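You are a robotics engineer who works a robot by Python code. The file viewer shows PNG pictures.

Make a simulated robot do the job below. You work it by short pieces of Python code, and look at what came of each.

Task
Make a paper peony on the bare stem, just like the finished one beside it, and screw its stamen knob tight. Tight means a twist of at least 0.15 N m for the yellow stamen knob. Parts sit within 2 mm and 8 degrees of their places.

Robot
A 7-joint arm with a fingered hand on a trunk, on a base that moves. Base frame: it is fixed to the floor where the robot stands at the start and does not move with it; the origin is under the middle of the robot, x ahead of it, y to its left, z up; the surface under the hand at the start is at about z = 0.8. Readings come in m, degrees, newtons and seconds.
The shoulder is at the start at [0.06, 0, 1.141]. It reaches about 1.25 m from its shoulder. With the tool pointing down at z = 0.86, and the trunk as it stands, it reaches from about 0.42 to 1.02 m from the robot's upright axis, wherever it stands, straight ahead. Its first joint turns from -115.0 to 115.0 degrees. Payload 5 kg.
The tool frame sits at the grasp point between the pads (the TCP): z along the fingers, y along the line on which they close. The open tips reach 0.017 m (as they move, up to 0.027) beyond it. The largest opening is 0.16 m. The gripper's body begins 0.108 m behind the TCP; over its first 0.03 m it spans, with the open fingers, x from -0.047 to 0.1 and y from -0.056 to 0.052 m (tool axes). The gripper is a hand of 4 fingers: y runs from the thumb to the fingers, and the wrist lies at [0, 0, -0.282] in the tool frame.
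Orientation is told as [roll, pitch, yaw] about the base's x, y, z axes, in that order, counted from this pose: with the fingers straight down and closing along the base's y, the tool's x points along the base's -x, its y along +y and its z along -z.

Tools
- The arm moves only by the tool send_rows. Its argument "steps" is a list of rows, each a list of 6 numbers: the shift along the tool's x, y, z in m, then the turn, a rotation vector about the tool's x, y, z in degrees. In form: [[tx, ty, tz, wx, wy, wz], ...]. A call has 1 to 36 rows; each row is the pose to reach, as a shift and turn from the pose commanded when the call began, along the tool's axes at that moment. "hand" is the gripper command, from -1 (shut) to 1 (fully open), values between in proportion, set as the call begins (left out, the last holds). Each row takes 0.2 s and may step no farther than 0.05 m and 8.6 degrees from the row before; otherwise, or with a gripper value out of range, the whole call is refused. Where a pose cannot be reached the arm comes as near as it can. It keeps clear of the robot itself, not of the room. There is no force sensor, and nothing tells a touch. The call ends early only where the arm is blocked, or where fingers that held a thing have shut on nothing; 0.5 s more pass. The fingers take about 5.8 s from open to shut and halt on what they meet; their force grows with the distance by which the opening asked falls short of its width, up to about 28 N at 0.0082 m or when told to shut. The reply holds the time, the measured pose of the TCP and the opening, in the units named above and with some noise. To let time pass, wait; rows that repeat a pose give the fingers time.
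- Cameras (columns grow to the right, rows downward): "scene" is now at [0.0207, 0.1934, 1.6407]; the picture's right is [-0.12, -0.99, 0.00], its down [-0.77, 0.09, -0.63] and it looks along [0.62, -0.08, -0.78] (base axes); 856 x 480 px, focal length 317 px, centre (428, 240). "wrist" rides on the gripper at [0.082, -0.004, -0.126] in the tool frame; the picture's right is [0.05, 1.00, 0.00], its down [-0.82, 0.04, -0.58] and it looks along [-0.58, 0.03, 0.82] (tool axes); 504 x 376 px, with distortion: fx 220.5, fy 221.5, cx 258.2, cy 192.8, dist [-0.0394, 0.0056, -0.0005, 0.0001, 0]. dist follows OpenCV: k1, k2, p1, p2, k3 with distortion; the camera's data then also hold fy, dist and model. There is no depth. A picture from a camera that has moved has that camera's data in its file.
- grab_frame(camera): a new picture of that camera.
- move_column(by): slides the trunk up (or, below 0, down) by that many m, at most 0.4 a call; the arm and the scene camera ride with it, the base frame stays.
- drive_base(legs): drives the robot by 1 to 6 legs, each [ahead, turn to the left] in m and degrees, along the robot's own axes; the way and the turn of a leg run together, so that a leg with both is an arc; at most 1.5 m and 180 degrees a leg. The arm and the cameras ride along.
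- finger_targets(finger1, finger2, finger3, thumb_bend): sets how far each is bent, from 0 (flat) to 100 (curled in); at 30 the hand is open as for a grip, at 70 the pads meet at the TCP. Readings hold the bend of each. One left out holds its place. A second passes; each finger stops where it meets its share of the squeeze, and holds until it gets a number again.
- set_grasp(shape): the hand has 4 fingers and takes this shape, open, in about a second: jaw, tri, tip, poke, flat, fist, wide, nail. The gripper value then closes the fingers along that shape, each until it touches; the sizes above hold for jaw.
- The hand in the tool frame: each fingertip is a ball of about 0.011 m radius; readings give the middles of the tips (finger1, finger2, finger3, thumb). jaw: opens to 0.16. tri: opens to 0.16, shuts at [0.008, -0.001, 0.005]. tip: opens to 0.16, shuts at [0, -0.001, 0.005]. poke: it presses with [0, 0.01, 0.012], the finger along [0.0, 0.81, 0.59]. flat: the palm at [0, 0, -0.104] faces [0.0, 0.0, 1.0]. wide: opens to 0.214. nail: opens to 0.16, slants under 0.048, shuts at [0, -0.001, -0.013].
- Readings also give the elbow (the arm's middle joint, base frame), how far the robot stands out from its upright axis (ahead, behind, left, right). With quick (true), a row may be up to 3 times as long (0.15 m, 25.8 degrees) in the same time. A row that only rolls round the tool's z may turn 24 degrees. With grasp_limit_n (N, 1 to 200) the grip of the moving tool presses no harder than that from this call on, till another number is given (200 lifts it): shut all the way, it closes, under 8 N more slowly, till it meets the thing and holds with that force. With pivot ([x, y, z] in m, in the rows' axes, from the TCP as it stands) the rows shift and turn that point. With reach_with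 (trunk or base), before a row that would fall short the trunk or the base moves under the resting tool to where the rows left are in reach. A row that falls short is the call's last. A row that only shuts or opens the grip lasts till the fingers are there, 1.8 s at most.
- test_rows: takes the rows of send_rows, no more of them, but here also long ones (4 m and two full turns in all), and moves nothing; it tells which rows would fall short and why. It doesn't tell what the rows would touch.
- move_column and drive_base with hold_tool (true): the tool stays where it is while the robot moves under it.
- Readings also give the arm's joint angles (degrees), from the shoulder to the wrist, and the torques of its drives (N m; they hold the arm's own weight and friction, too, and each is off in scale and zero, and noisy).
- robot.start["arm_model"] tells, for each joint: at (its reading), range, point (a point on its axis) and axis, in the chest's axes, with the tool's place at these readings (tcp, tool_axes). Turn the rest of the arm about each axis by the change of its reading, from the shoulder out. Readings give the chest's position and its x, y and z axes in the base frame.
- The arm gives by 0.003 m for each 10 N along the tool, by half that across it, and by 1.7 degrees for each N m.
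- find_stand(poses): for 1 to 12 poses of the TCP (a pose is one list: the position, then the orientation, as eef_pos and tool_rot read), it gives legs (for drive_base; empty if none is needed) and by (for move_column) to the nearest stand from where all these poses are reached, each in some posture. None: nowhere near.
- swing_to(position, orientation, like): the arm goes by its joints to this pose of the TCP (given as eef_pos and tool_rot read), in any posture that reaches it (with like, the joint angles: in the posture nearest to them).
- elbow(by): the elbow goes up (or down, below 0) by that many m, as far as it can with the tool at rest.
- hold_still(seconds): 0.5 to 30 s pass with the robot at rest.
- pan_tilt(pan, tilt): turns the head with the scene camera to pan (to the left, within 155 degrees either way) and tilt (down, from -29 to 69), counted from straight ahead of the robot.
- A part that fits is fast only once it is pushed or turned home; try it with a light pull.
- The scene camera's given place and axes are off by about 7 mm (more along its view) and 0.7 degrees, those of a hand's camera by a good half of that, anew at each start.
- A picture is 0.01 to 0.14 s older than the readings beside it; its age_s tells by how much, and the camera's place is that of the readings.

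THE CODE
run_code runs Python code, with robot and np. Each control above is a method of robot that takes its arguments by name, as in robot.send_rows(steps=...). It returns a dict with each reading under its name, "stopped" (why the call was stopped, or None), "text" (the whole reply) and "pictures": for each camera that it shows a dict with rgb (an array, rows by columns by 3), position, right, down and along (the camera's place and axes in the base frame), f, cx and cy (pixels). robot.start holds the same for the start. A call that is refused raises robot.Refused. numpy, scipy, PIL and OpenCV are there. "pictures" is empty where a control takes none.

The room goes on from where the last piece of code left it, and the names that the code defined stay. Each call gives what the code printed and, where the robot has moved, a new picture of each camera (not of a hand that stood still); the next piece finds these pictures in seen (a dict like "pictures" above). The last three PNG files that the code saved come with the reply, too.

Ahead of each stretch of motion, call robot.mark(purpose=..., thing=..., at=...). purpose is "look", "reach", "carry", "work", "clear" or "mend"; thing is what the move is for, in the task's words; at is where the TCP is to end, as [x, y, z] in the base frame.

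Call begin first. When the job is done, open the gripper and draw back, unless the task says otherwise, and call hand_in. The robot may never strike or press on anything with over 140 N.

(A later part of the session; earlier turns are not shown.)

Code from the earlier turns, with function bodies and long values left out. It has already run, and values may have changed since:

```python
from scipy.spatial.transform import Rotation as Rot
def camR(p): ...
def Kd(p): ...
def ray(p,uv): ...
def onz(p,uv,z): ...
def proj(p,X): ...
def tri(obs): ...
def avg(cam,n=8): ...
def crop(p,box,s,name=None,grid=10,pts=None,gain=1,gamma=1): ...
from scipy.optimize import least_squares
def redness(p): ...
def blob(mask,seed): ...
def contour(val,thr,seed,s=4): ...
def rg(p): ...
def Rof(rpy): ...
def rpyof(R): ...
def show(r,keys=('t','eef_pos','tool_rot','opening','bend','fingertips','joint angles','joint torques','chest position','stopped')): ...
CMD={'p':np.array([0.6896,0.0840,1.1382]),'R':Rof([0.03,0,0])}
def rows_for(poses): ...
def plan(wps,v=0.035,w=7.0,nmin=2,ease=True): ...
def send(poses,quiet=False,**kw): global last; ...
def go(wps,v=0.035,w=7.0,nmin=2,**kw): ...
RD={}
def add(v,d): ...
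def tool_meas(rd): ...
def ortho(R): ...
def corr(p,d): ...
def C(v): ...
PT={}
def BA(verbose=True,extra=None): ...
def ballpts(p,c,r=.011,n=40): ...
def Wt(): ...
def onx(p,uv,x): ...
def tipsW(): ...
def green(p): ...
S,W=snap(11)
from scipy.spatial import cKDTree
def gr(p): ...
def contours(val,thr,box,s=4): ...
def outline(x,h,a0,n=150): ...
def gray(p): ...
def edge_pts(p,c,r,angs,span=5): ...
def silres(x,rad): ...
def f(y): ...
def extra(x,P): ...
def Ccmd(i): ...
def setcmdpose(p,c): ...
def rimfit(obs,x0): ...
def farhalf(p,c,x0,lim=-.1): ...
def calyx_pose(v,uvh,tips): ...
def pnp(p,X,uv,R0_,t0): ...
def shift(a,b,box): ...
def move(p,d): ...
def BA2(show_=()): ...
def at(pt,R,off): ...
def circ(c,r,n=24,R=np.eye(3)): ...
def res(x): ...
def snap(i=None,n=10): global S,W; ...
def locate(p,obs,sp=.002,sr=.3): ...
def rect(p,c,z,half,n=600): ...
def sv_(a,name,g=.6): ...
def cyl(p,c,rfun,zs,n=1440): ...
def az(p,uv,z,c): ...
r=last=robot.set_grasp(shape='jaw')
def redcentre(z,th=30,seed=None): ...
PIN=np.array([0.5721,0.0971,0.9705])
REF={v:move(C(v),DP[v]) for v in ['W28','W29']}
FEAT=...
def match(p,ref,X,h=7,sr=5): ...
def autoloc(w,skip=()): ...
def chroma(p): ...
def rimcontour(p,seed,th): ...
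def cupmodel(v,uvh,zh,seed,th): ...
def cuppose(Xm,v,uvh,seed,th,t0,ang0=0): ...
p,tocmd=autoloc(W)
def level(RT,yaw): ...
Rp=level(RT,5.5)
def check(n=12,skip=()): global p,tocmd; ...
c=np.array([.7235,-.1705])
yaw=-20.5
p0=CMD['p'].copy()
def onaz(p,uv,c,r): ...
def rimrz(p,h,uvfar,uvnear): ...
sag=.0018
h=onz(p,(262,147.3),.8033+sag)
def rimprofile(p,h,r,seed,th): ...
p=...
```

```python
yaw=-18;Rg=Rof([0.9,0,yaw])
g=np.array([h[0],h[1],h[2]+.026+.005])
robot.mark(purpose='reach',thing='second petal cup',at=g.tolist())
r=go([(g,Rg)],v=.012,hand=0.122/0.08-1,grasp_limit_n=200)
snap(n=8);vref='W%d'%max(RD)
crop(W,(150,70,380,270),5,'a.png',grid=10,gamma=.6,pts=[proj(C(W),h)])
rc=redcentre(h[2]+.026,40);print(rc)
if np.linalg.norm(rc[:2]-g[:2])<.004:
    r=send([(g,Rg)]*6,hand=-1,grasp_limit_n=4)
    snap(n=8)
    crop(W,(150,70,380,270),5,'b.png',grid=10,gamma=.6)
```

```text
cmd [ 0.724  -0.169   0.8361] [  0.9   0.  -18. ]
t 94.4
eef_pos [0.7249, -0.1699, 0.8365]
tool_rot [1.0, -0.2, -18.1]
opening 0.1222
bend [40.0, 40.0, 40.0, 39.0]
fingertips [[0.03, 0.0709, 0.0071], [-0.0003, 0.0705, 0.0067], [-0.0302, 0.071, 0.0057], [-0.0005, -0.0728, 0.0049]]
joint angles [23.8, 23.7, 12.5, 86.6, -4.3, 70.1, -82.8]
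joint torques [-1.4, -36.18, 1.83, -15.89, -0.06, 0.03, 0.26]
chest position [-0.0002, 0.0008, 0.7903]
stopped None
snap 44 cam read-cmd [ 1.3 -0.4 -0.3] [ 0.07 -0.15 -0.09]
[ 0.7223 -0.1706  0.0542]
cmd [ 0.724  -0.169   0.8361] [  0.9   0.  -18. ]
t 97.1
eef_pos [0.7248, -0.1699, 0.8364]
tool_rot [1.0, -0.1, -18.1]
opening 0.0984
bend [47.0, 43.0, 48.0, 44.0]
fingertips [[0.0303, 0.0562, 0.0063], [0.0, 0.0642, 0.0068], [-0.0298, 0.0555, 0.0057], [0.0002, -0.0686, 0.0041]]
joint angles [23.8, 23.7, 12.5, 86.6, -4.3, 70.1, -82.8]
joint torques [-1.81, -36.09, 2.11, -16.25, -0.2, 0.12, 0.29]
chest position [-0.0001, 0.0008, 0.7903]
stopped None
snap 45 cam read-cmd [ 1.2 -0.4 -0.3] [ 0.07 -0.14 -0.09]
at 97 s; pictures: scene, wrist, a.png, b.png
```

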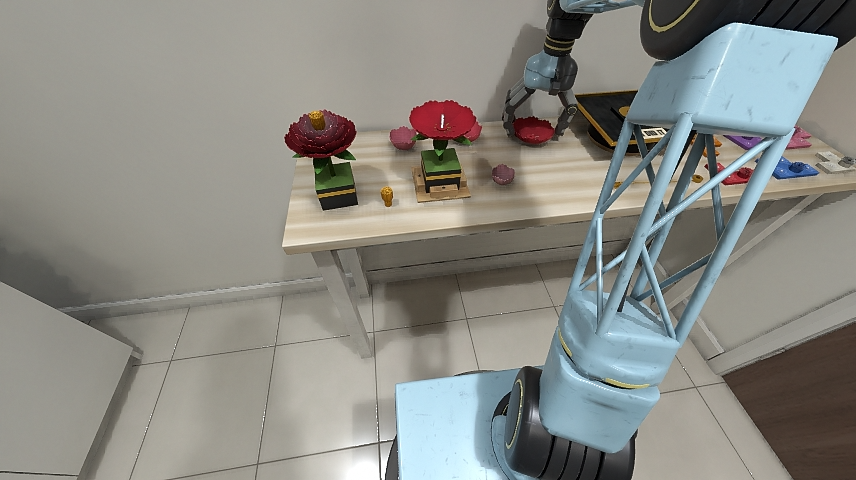

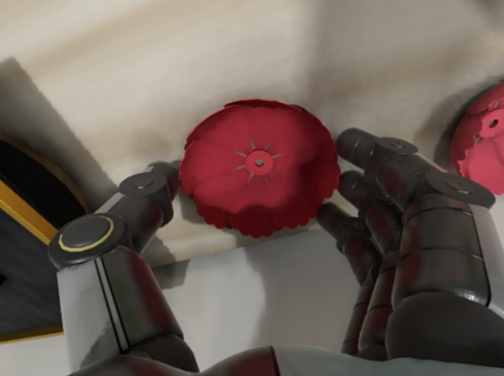

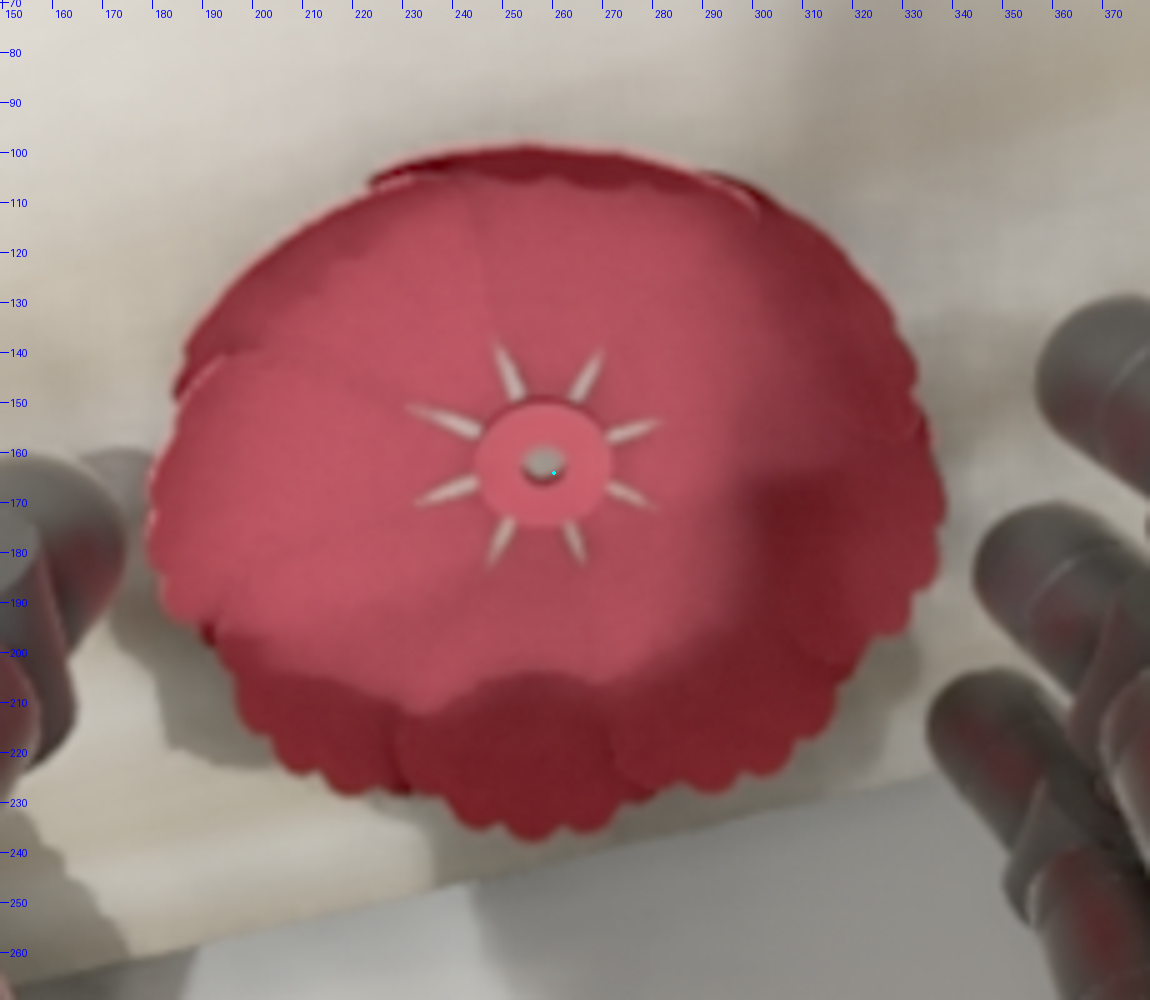

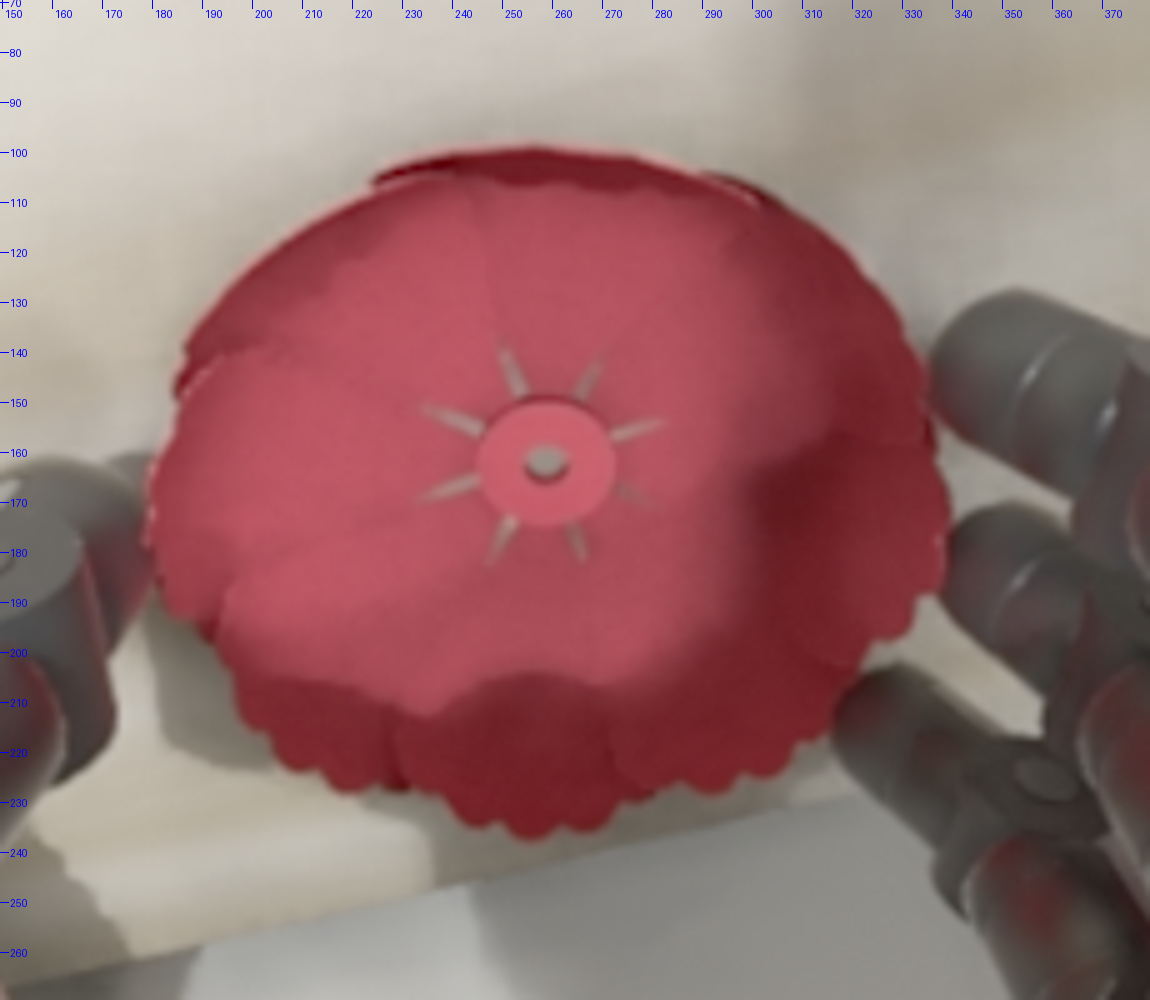

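```python
def redmask(p,th): return rg(p)>th
def held(a,b,th,box=(170,80,350,250)):
    x0,y0,x1,y1=box;A=redmask(a,th)[y0:y1,x0:x1];B=redmask(b,th)[y0:y1,x0:x1];return (A&B).sum()/(A|B).sum()
Wg=W;p0=CMD['p'].copy()
Xm=cupmodel(vref,(258.2,162.6),.8358-.8033,(258,200),35)
robot.mark(purpose='carry',thing='second petal cup',at=[.572,.097,.99])
r=send([(p0+[0,0,d],Rg) for d in (.001,.004,.01,.018,.026)],quiet=True)
snap(n=4);iou=held(Wg,W,35);print(iou,last['fingertips'])
if iou>.9:
    hubT=onz(Wt(),(258.7,162.4),.0325);Rp=Rof([.9,0,-2.3])
    r=go([([.72,-.165,.93],Rg),([.675,-.08,1.025],[.9,0,-12]),at(PIN+[0.01,-0.02,.035],Rp,hubT),at(PIN+[0,0,.018],Rp,hubT)],v=.03)
    d=check()
crop(W,(150,70,380,270),5,'c.png',grid=10,gamma=.6)
```

```text
model: hub [ 0.0005 -0.0021  0.0325] rim [0.0267 0.0547]
snap 46 cam read-cmd [-1.  -0.7 -0.1] [-0.04 -0.24 -0.03]
0.9920524422786866 [[0.0303, 0.0562, 0.0063], [0.0, 0.0642, 0.0068], [-0.0298, 0.0555, 0.0057], [0.0002, -0.0686, 0.0041]]
cmd [0.5728 0.0983 1.021 ] [ 0.9  0.  -2.3]
t 102.2
eef_pos [0.5725, 0.0976, 1.0197]
tool_rot [0.9, -0.1, -2.2]
opening 0.0984
bend [47.0, 43.0, 48.0, 44.0]
fingertips [[0.0303, 0.0562, 0.0063], [0.0, 0.0642, 0.0068], [-0.0298, 0.0555, 0.0057], [0.0002, -0.0686, 0.0041]]
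joint angles [11.3, 1.9, 22.3, 92.1, 0.2, 85.9, -76.8]
joint torques [-1.24, -20.91, 0.64, -16.17, -0.03, 0.1, 0.29]
chest position [-0.0001, 0.0009, 0.7903]
stopped None
snap 47 cam read-cmd [-0.2  0.2 -2.3] [ 0.   -0.    0.17]
autoloc ['brdNR', 'mbNR', 'mbFR', 'brdNR', 'brdNL', 'mbNR', 'mbFR', 'brdNR', 'brdNL', 'mbNR'] [ 0.11  0.05 -1.43] [ 0.01 -0.05  0.01] rms px 0.28
pin-hub [ -0.27  -0.08 -16.64]
at 102 s; pictures: scene, wrist, a.png, b.png, c.png
```

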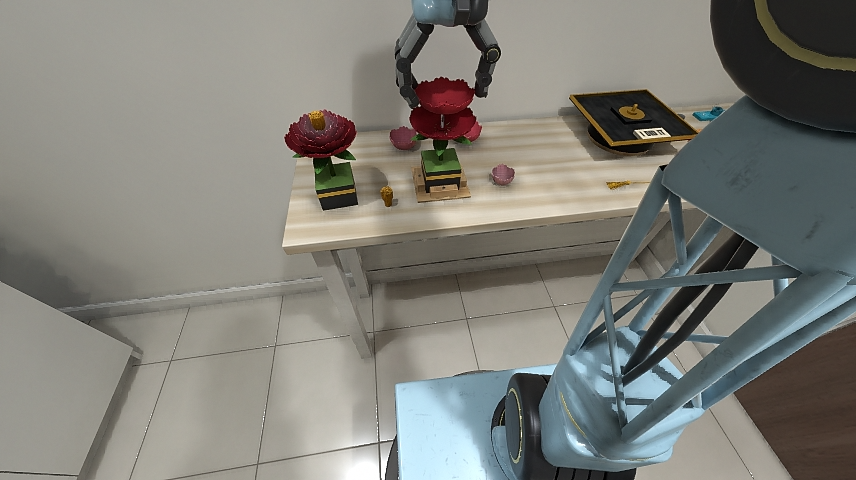

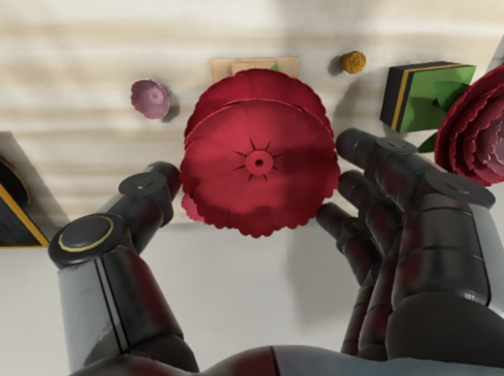

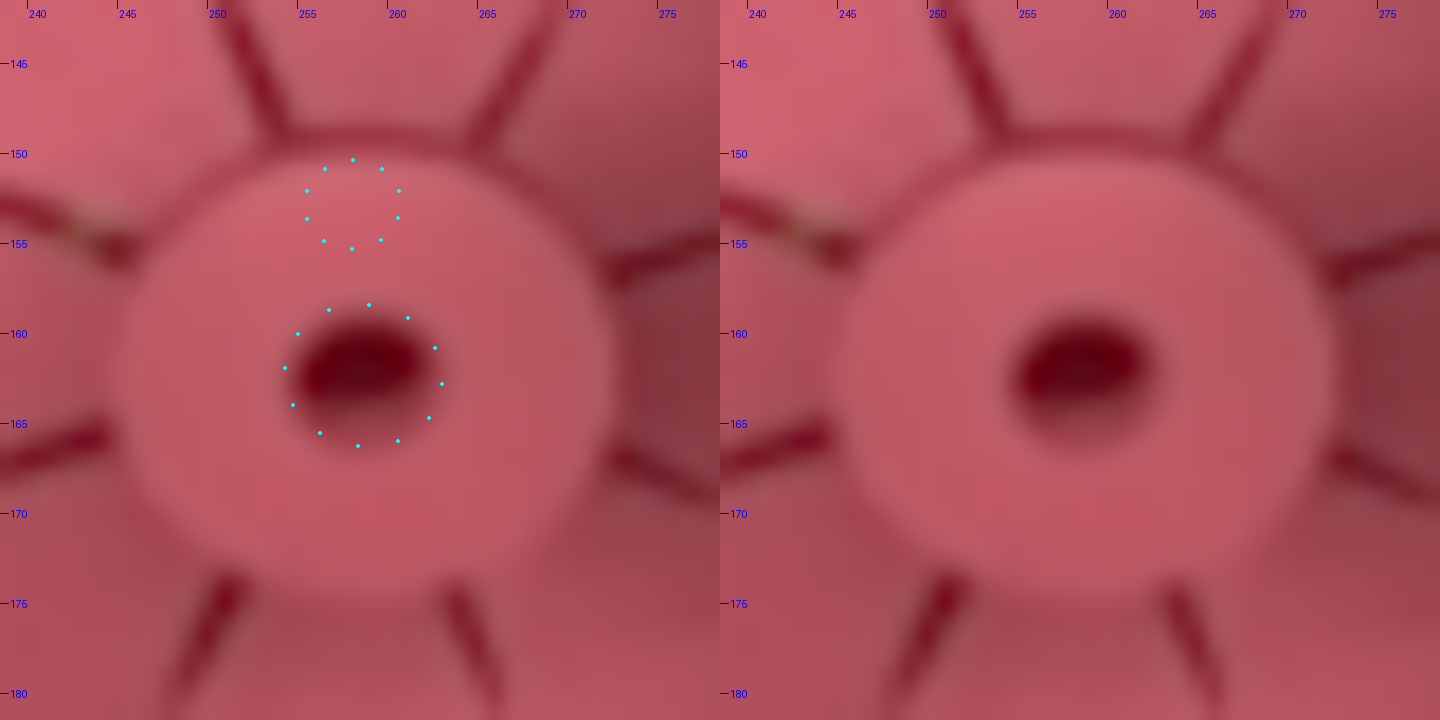

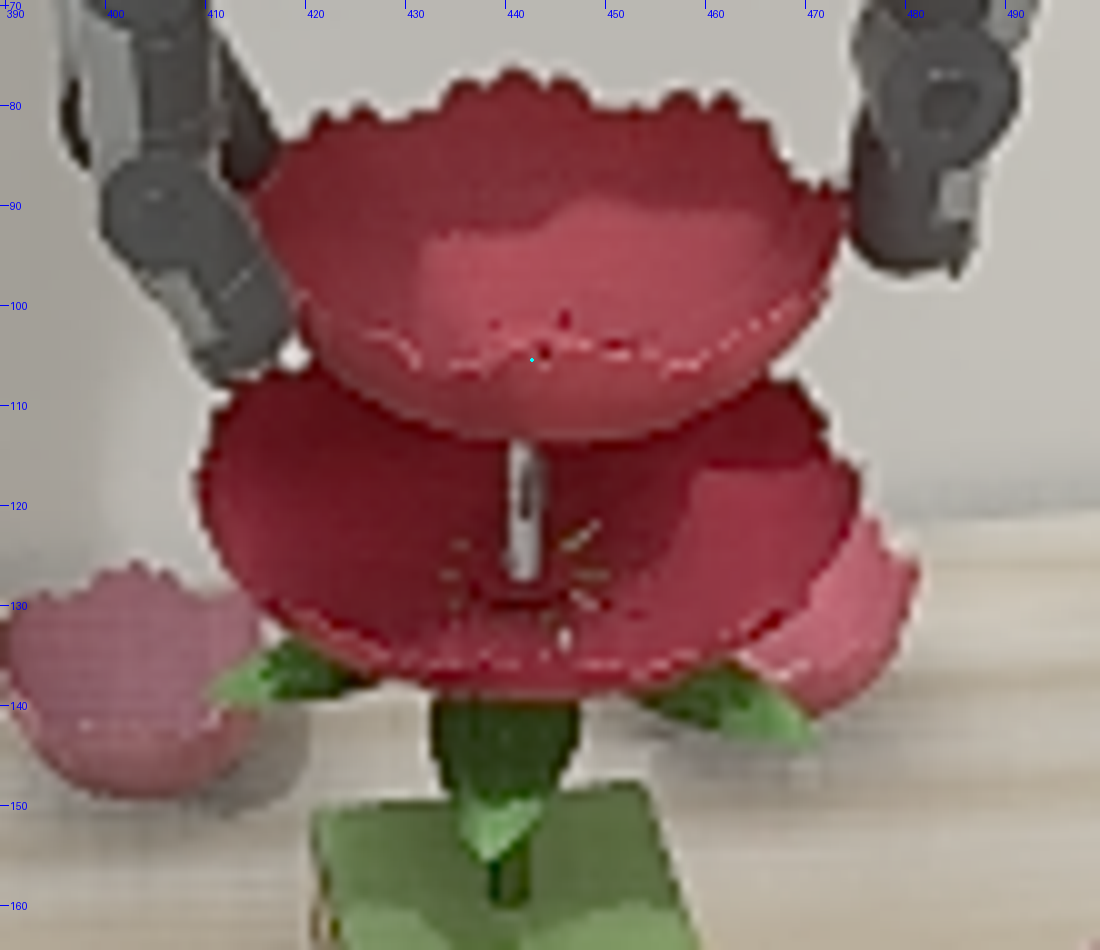

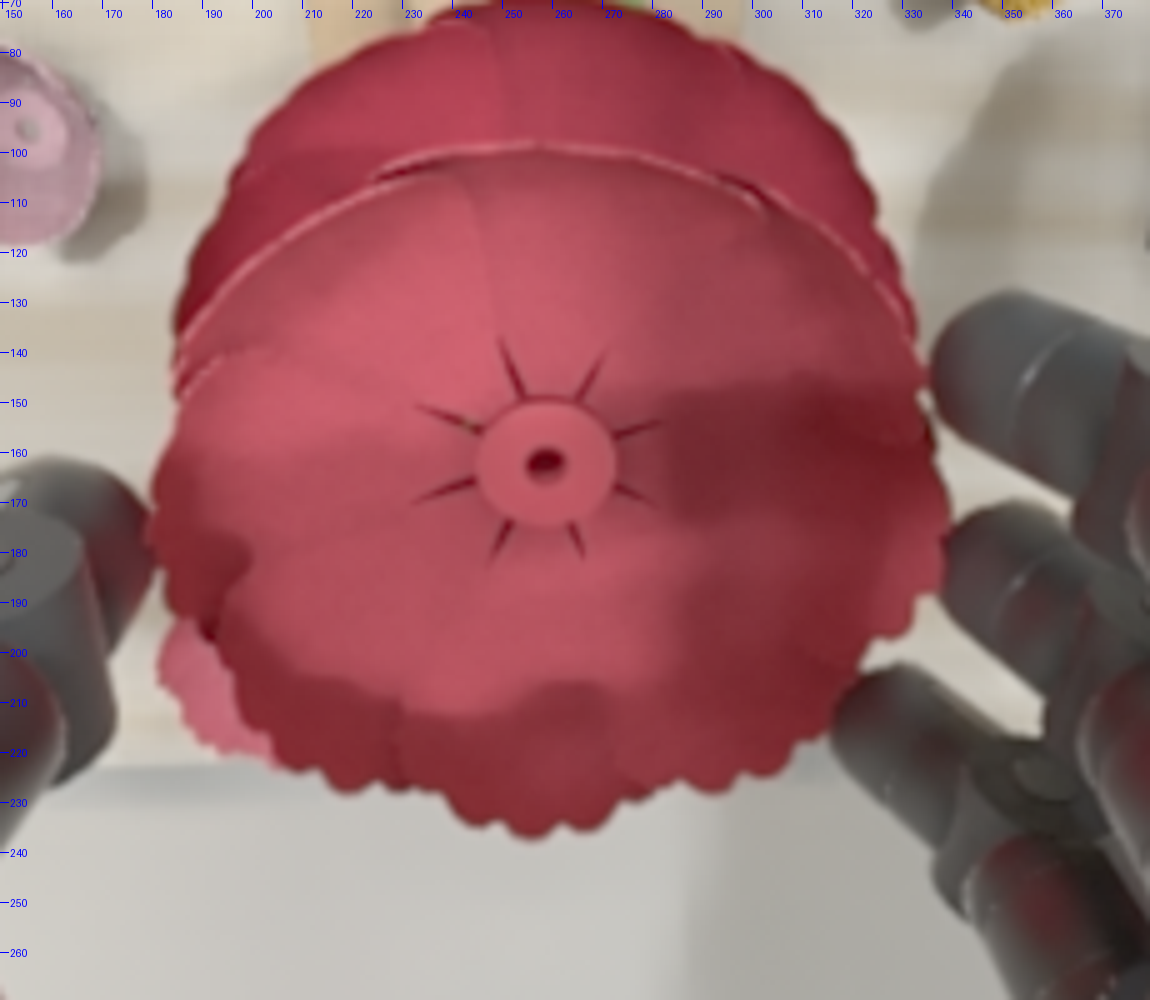

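```python
def scenefit(Xm,RT,th,bg='light'):
    # far-rim offset in the scene picture, in px (du,dv), against the model placed by the wrist camera
    Ht=PIN-d; X=Ht+(Xm@RT.T)@CMD['R'].T; ps=C(S); dirv=Ht[:2]-ps['position'][:2];dirv/=np.linalg.norm(dirv)
    q=X[:,:2]-Ht[:2];m=(q@dirv)/np.linalg.norm(q,axis=1)>.45
    U=proj(ps,X[m]);c=rimcontour(S,proj(ps,Ht+[0,0,.03]),th);cc=np.vstack([c+(np.roll(c,-1,0)-c)*f for f in np.arange(0,1,.2)]);T=cKDTree(cc)
    s=least_squares(lambda x:T.query(U+x)[0],[0.01,0.01],loss='cauchy',f_scale=.5);print('scene offset px',s.x.round(2),np.median(s.fun).round(2));return s.x
RT=np.eye(3);scenefit(Xm,Rot.from_euler('x',0,degrees=True).as_matrix(),35)
hubT=onz(Wt(),(258.7,162.6),.0322);p0=CMD['p']+(tocmd(PIN)-(CMD['p']+CMD['R']@hubT))
r=go([(p0+[0,0,.0048],Rp)],v=.006,quiet=True);print(last['joint torques'])
d=check()
```

```text
scene offset px [0.64 0.72] 0.33
[-1.3, -20.47, 0.37, -16.62, -0.08, 0.05, 0.36]
snap 48 cam read-cmd [ 1.   0.7 -0.4] [ 0.05 -0.01  0.18]
autoloc ['brdNR', 'mbNR', 'mbFR', 'brdNR', 'brdNL', 'mbNR', 'mbFR', 'brdNR', 'brdNL', 'mbNR', 'mtNR'] [-0.04  0.46 -1.79] [ 0.14 -0.06  0.09] rms px 0.31
pin-hub [ 0.16 -0.89 -4.46]
at 103 s; pictures: scene, wrist, a.png, b.png
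```

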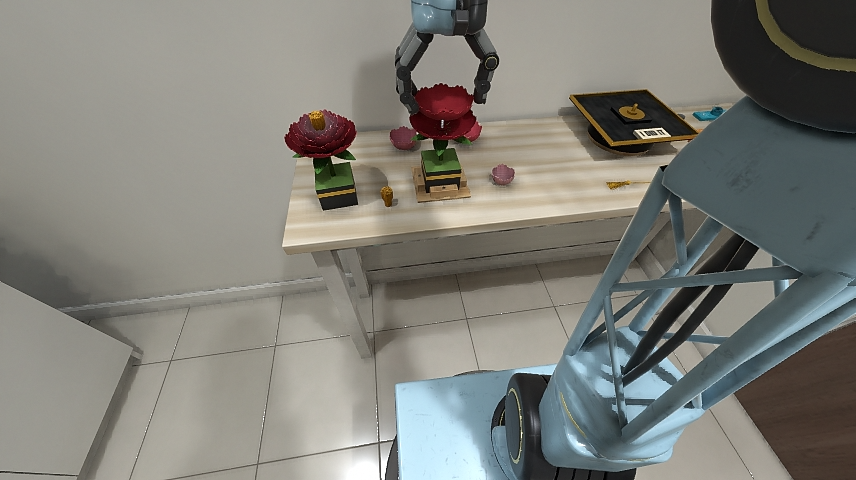

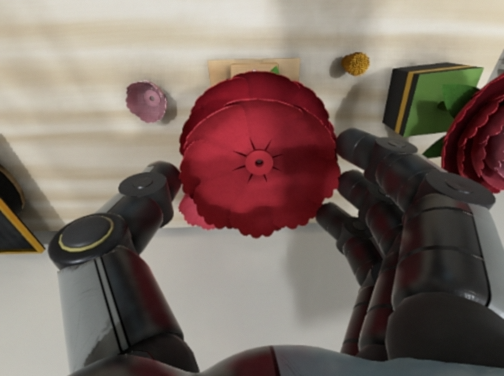

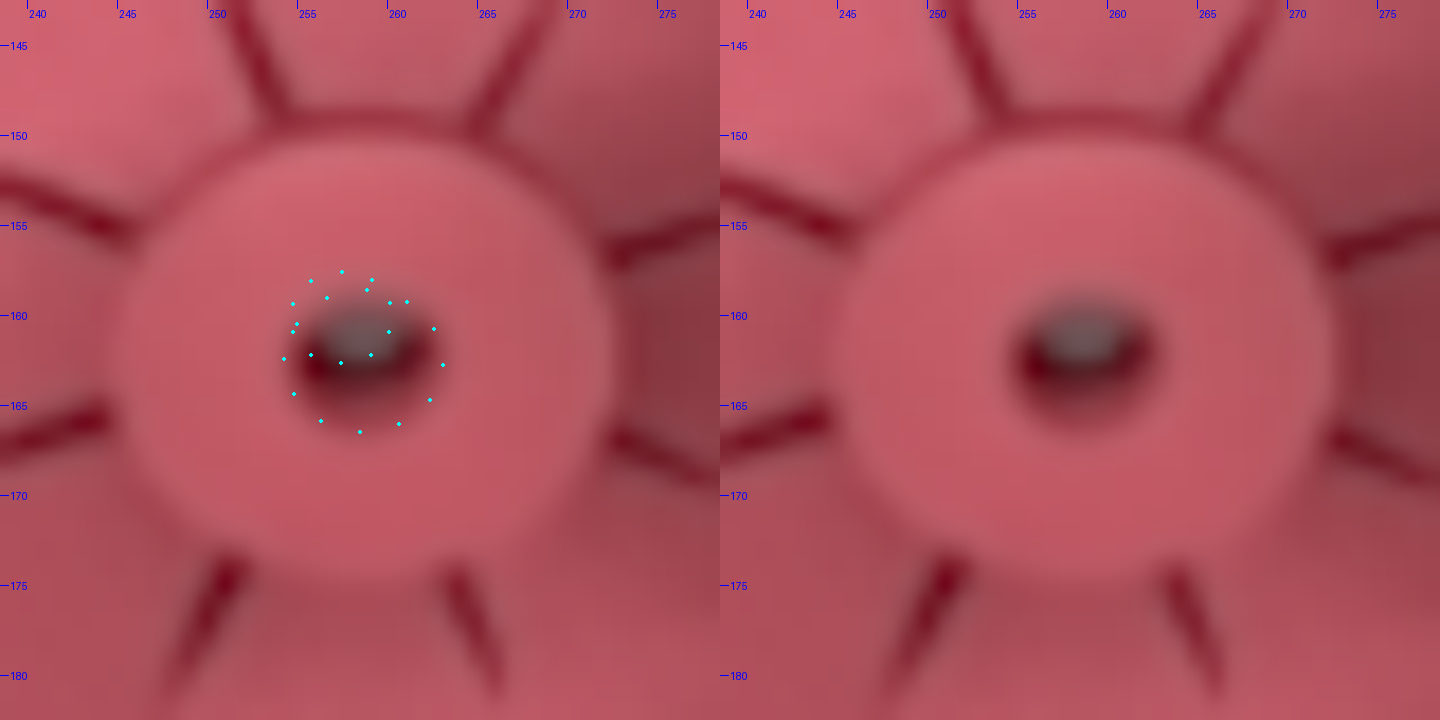

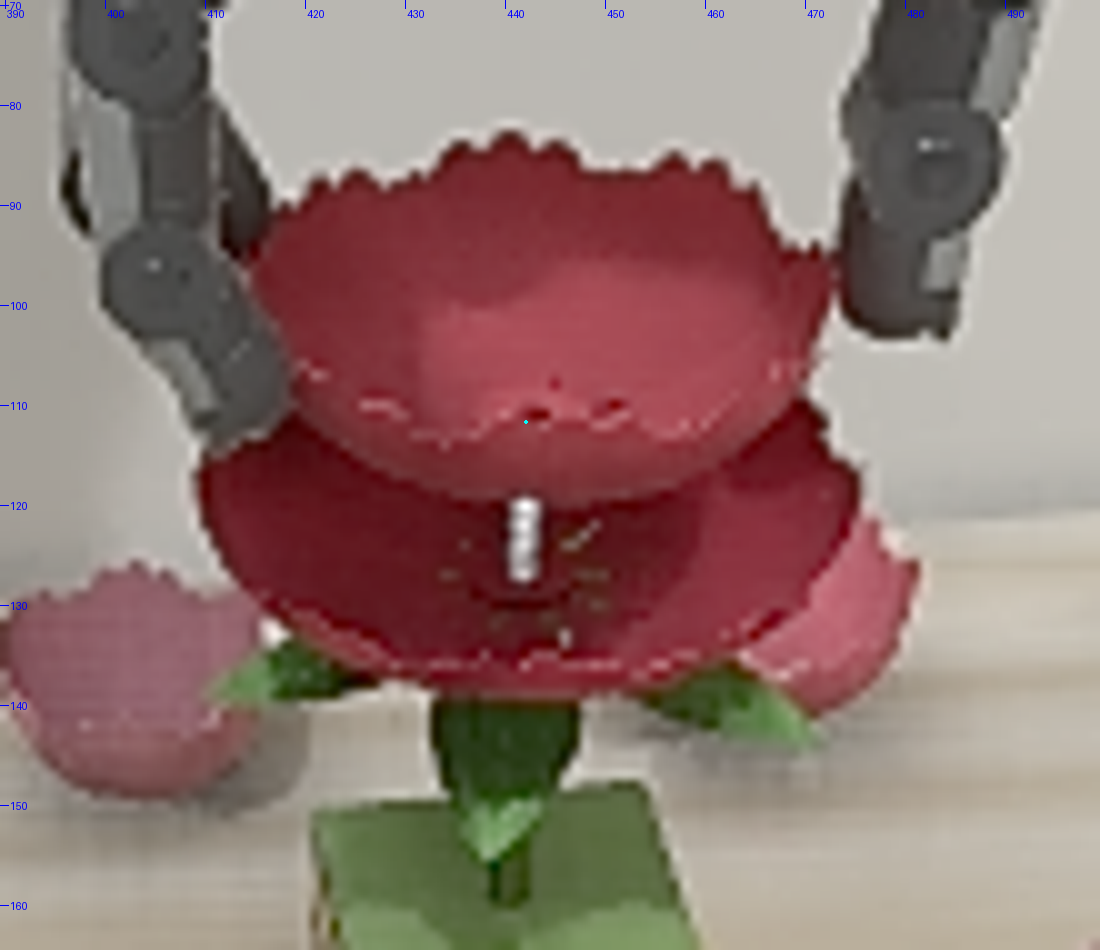

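```python
PIN=np.array([0.5721,0.0978,0.9705])
p0=CMD['p'].copy()
r=send([(p0-[0,0,z],Rp) for z in (.0015,.004,.007,.011,.015,.018,.0195)],quiet=True);print(last['joint torques'])
d=check(6)
```

```text
[-1.57, -19.58, 0.35, -15.79, -0.35, 0.09, 0.38]
snap 49 cam read-cmd [ 1.3 -0.5 -0.4] [0.2  0.06 0.17]
autoloc ['brdNR', 'mbNR', 'mbFR', 'brdNR', 'brdNL', 'mbNR', 'mbFR', 'brdNR', 'brdNL', 'mbNR', 'mtNR'] [ 0.21 -0.06 -0.68] [ 0.04 -0.11  0.12] rms px 0.24
pin-hub [-0.21  0.56 13.85]
at 105 s; pictures: scene, wrist, a.png, b.png
```

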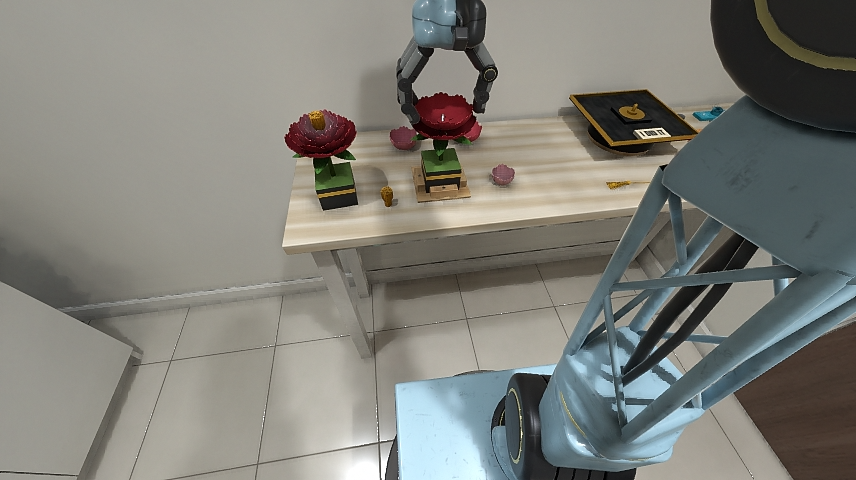

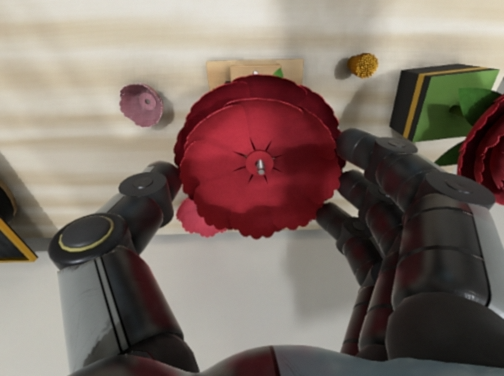

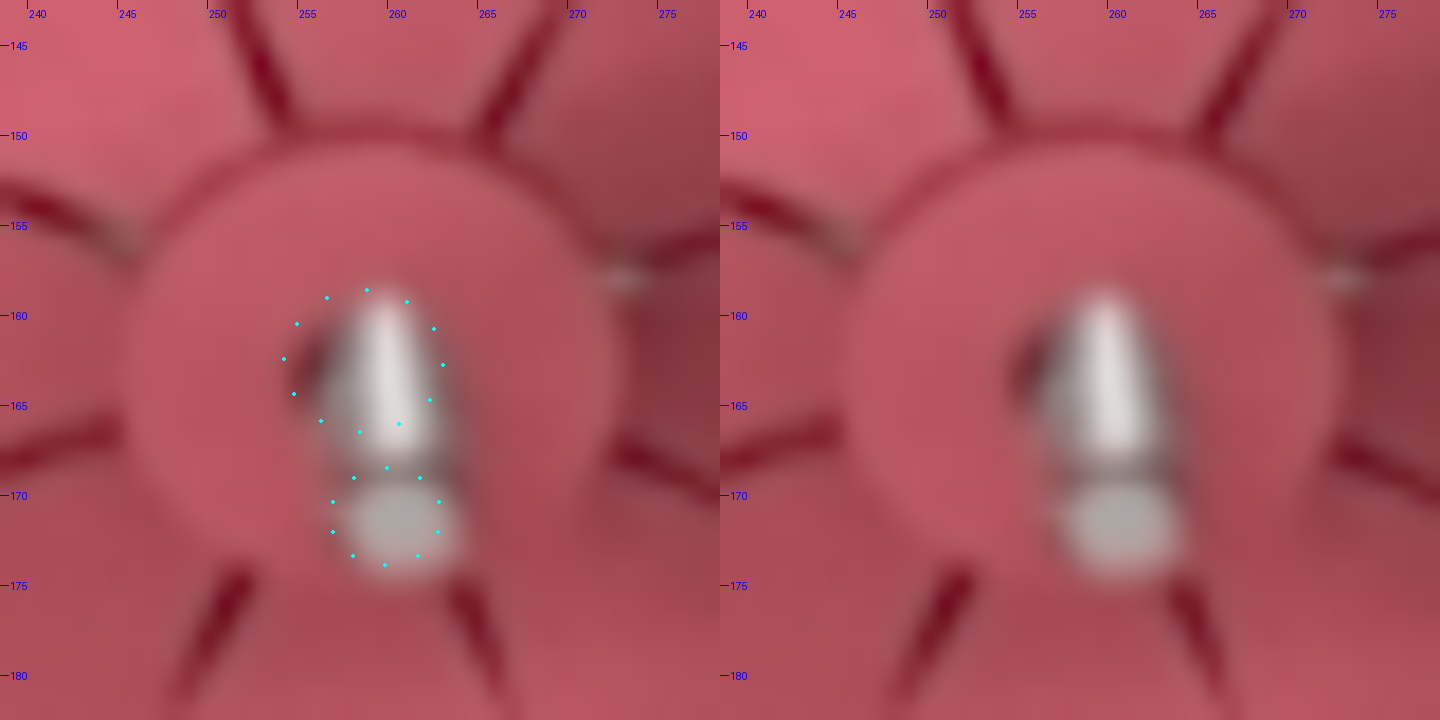

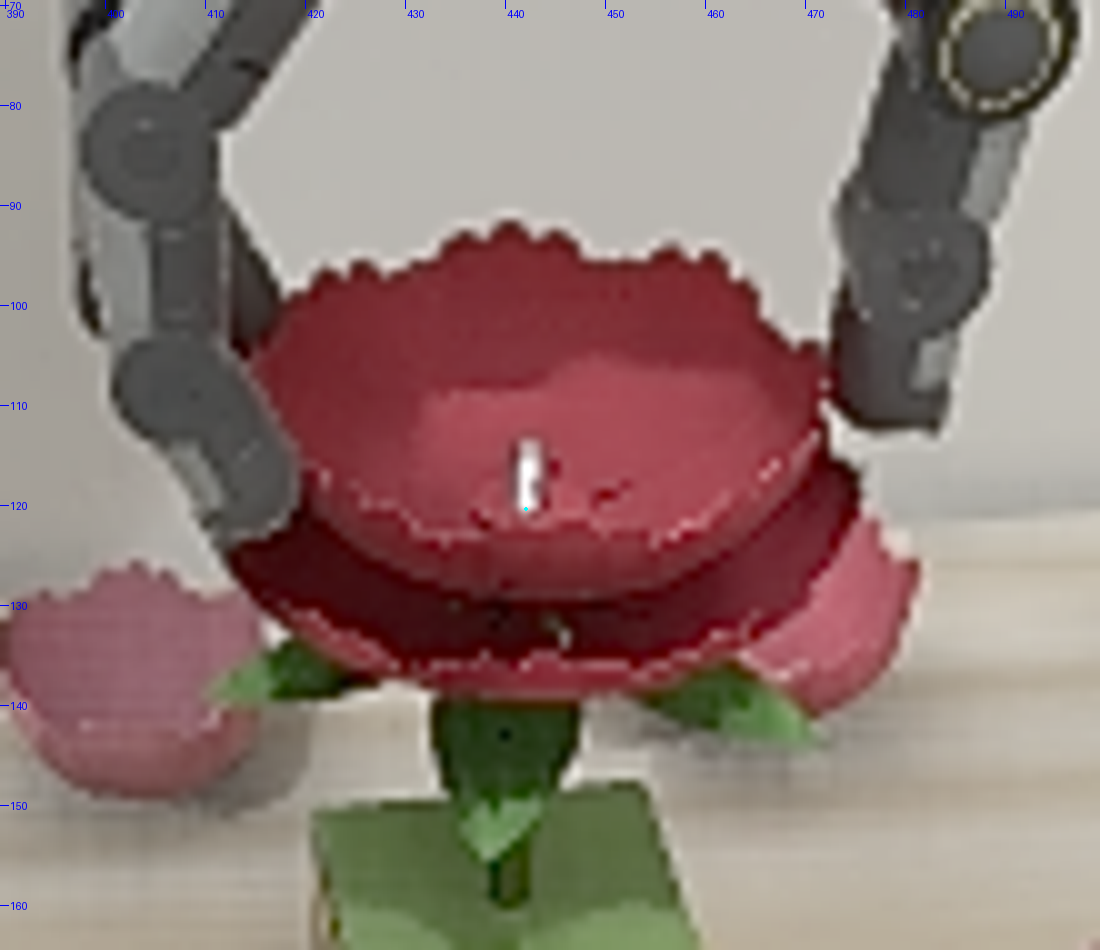

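```python
REF['W49']=p;FEAT['W49']=['brdNR','brdNL','c5','mbNR','mtNR','mbFR','mtFR','knobtop']
p0=CMD['p'].copy()
robot.mark(purpose='clear',thing='second petal cup',at=(p0+[0,0,.03]).tolist())
r=send([(p0,Rp)],hand=0.126/0.08-1,quiet=True);print(last['opening'],last['t'])
snap(n=6);crop(W,(150,60,380,270),5,'c.png',grid=20,gamma=.6,pts=[proj(p,np.r_[PIN[:2],z]) for z in (.9468,.9705)])
c=np.array([.7385,.0085]);yaw=-11.9
robot.mark(purpose='reach',thing='third petal cup',at=[c[0],c[1],.842])
r=go([(p0+[0.004,0,.028],Rp),([.66,.05,1.02],[.9,0,-7]),([c[0]-.004,c[1]+.002,.95],[0.9,0,yaw]),([c[0],c[1],.872],[0.9,0,yaw])],v=.033,hand=.104/.08-1,grasp_limit_n=200) if False else None
r=go([(p0+[0.002,0,.022],Rp)],v=.02,quiet=True)
r=go([([.64,.06,1.018],[.9,0,-6]),([c[0]-.006,c[1]+.003,.95],[0.9,0,yaw]),([c[0],c[1],.872],[0.9,0,yaw])],v=.033,hand=.102/.08-1,grasp_limit_n=200)
snap(n=10)
crop(W,(180,70,350,230),8,'a.png',grid=10,gamma=.6)
crop(S,(400,70,520,165),11,'b.png',gamma=.6,pts=[proj(C(S),np.r_[PIN[:2],z]) for z in (.9468,.9705)])
```

```text
0.1263 106.7
snap 50 cam read-cmd [ 1.4 -0.3 -0.7] [0.16 0.06 0.18]
cmd [0.7385 0.0085 0.872 ] [  0.9   0.  -11.9]
t 110.1
eef_pos [0.739, 0.0101, 0.8703]
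tool_rot [0.8, 0.0, -11.7]
opening 0.1022
bend [45.0, 44.0, 45.0, 44.0]
fingertips [[0.0303, 0.0605, 0.0053], [0.0, 0.0619, 0.0072], [-0.0298, 0.062, 0.0053], [0.0002, -0.0641, 0.0037]]
joint angles [13.7, 22.3, 19.5, 84.8, -6.8, 73.7, -72.0]
joint torques [-1.11, -34.71, 2.45, -15.81, -0.05, 0.03, 0.28]
chest position [-0.0002, 0.0009, 0.7906]
stopped None
snap 51 cam read-cmd [ 0.3  1.4 -1.1] [-0.13 -0.1   0.14]
at 110 s; pictures: scene, wrist, c.png, a.png, b.png
```

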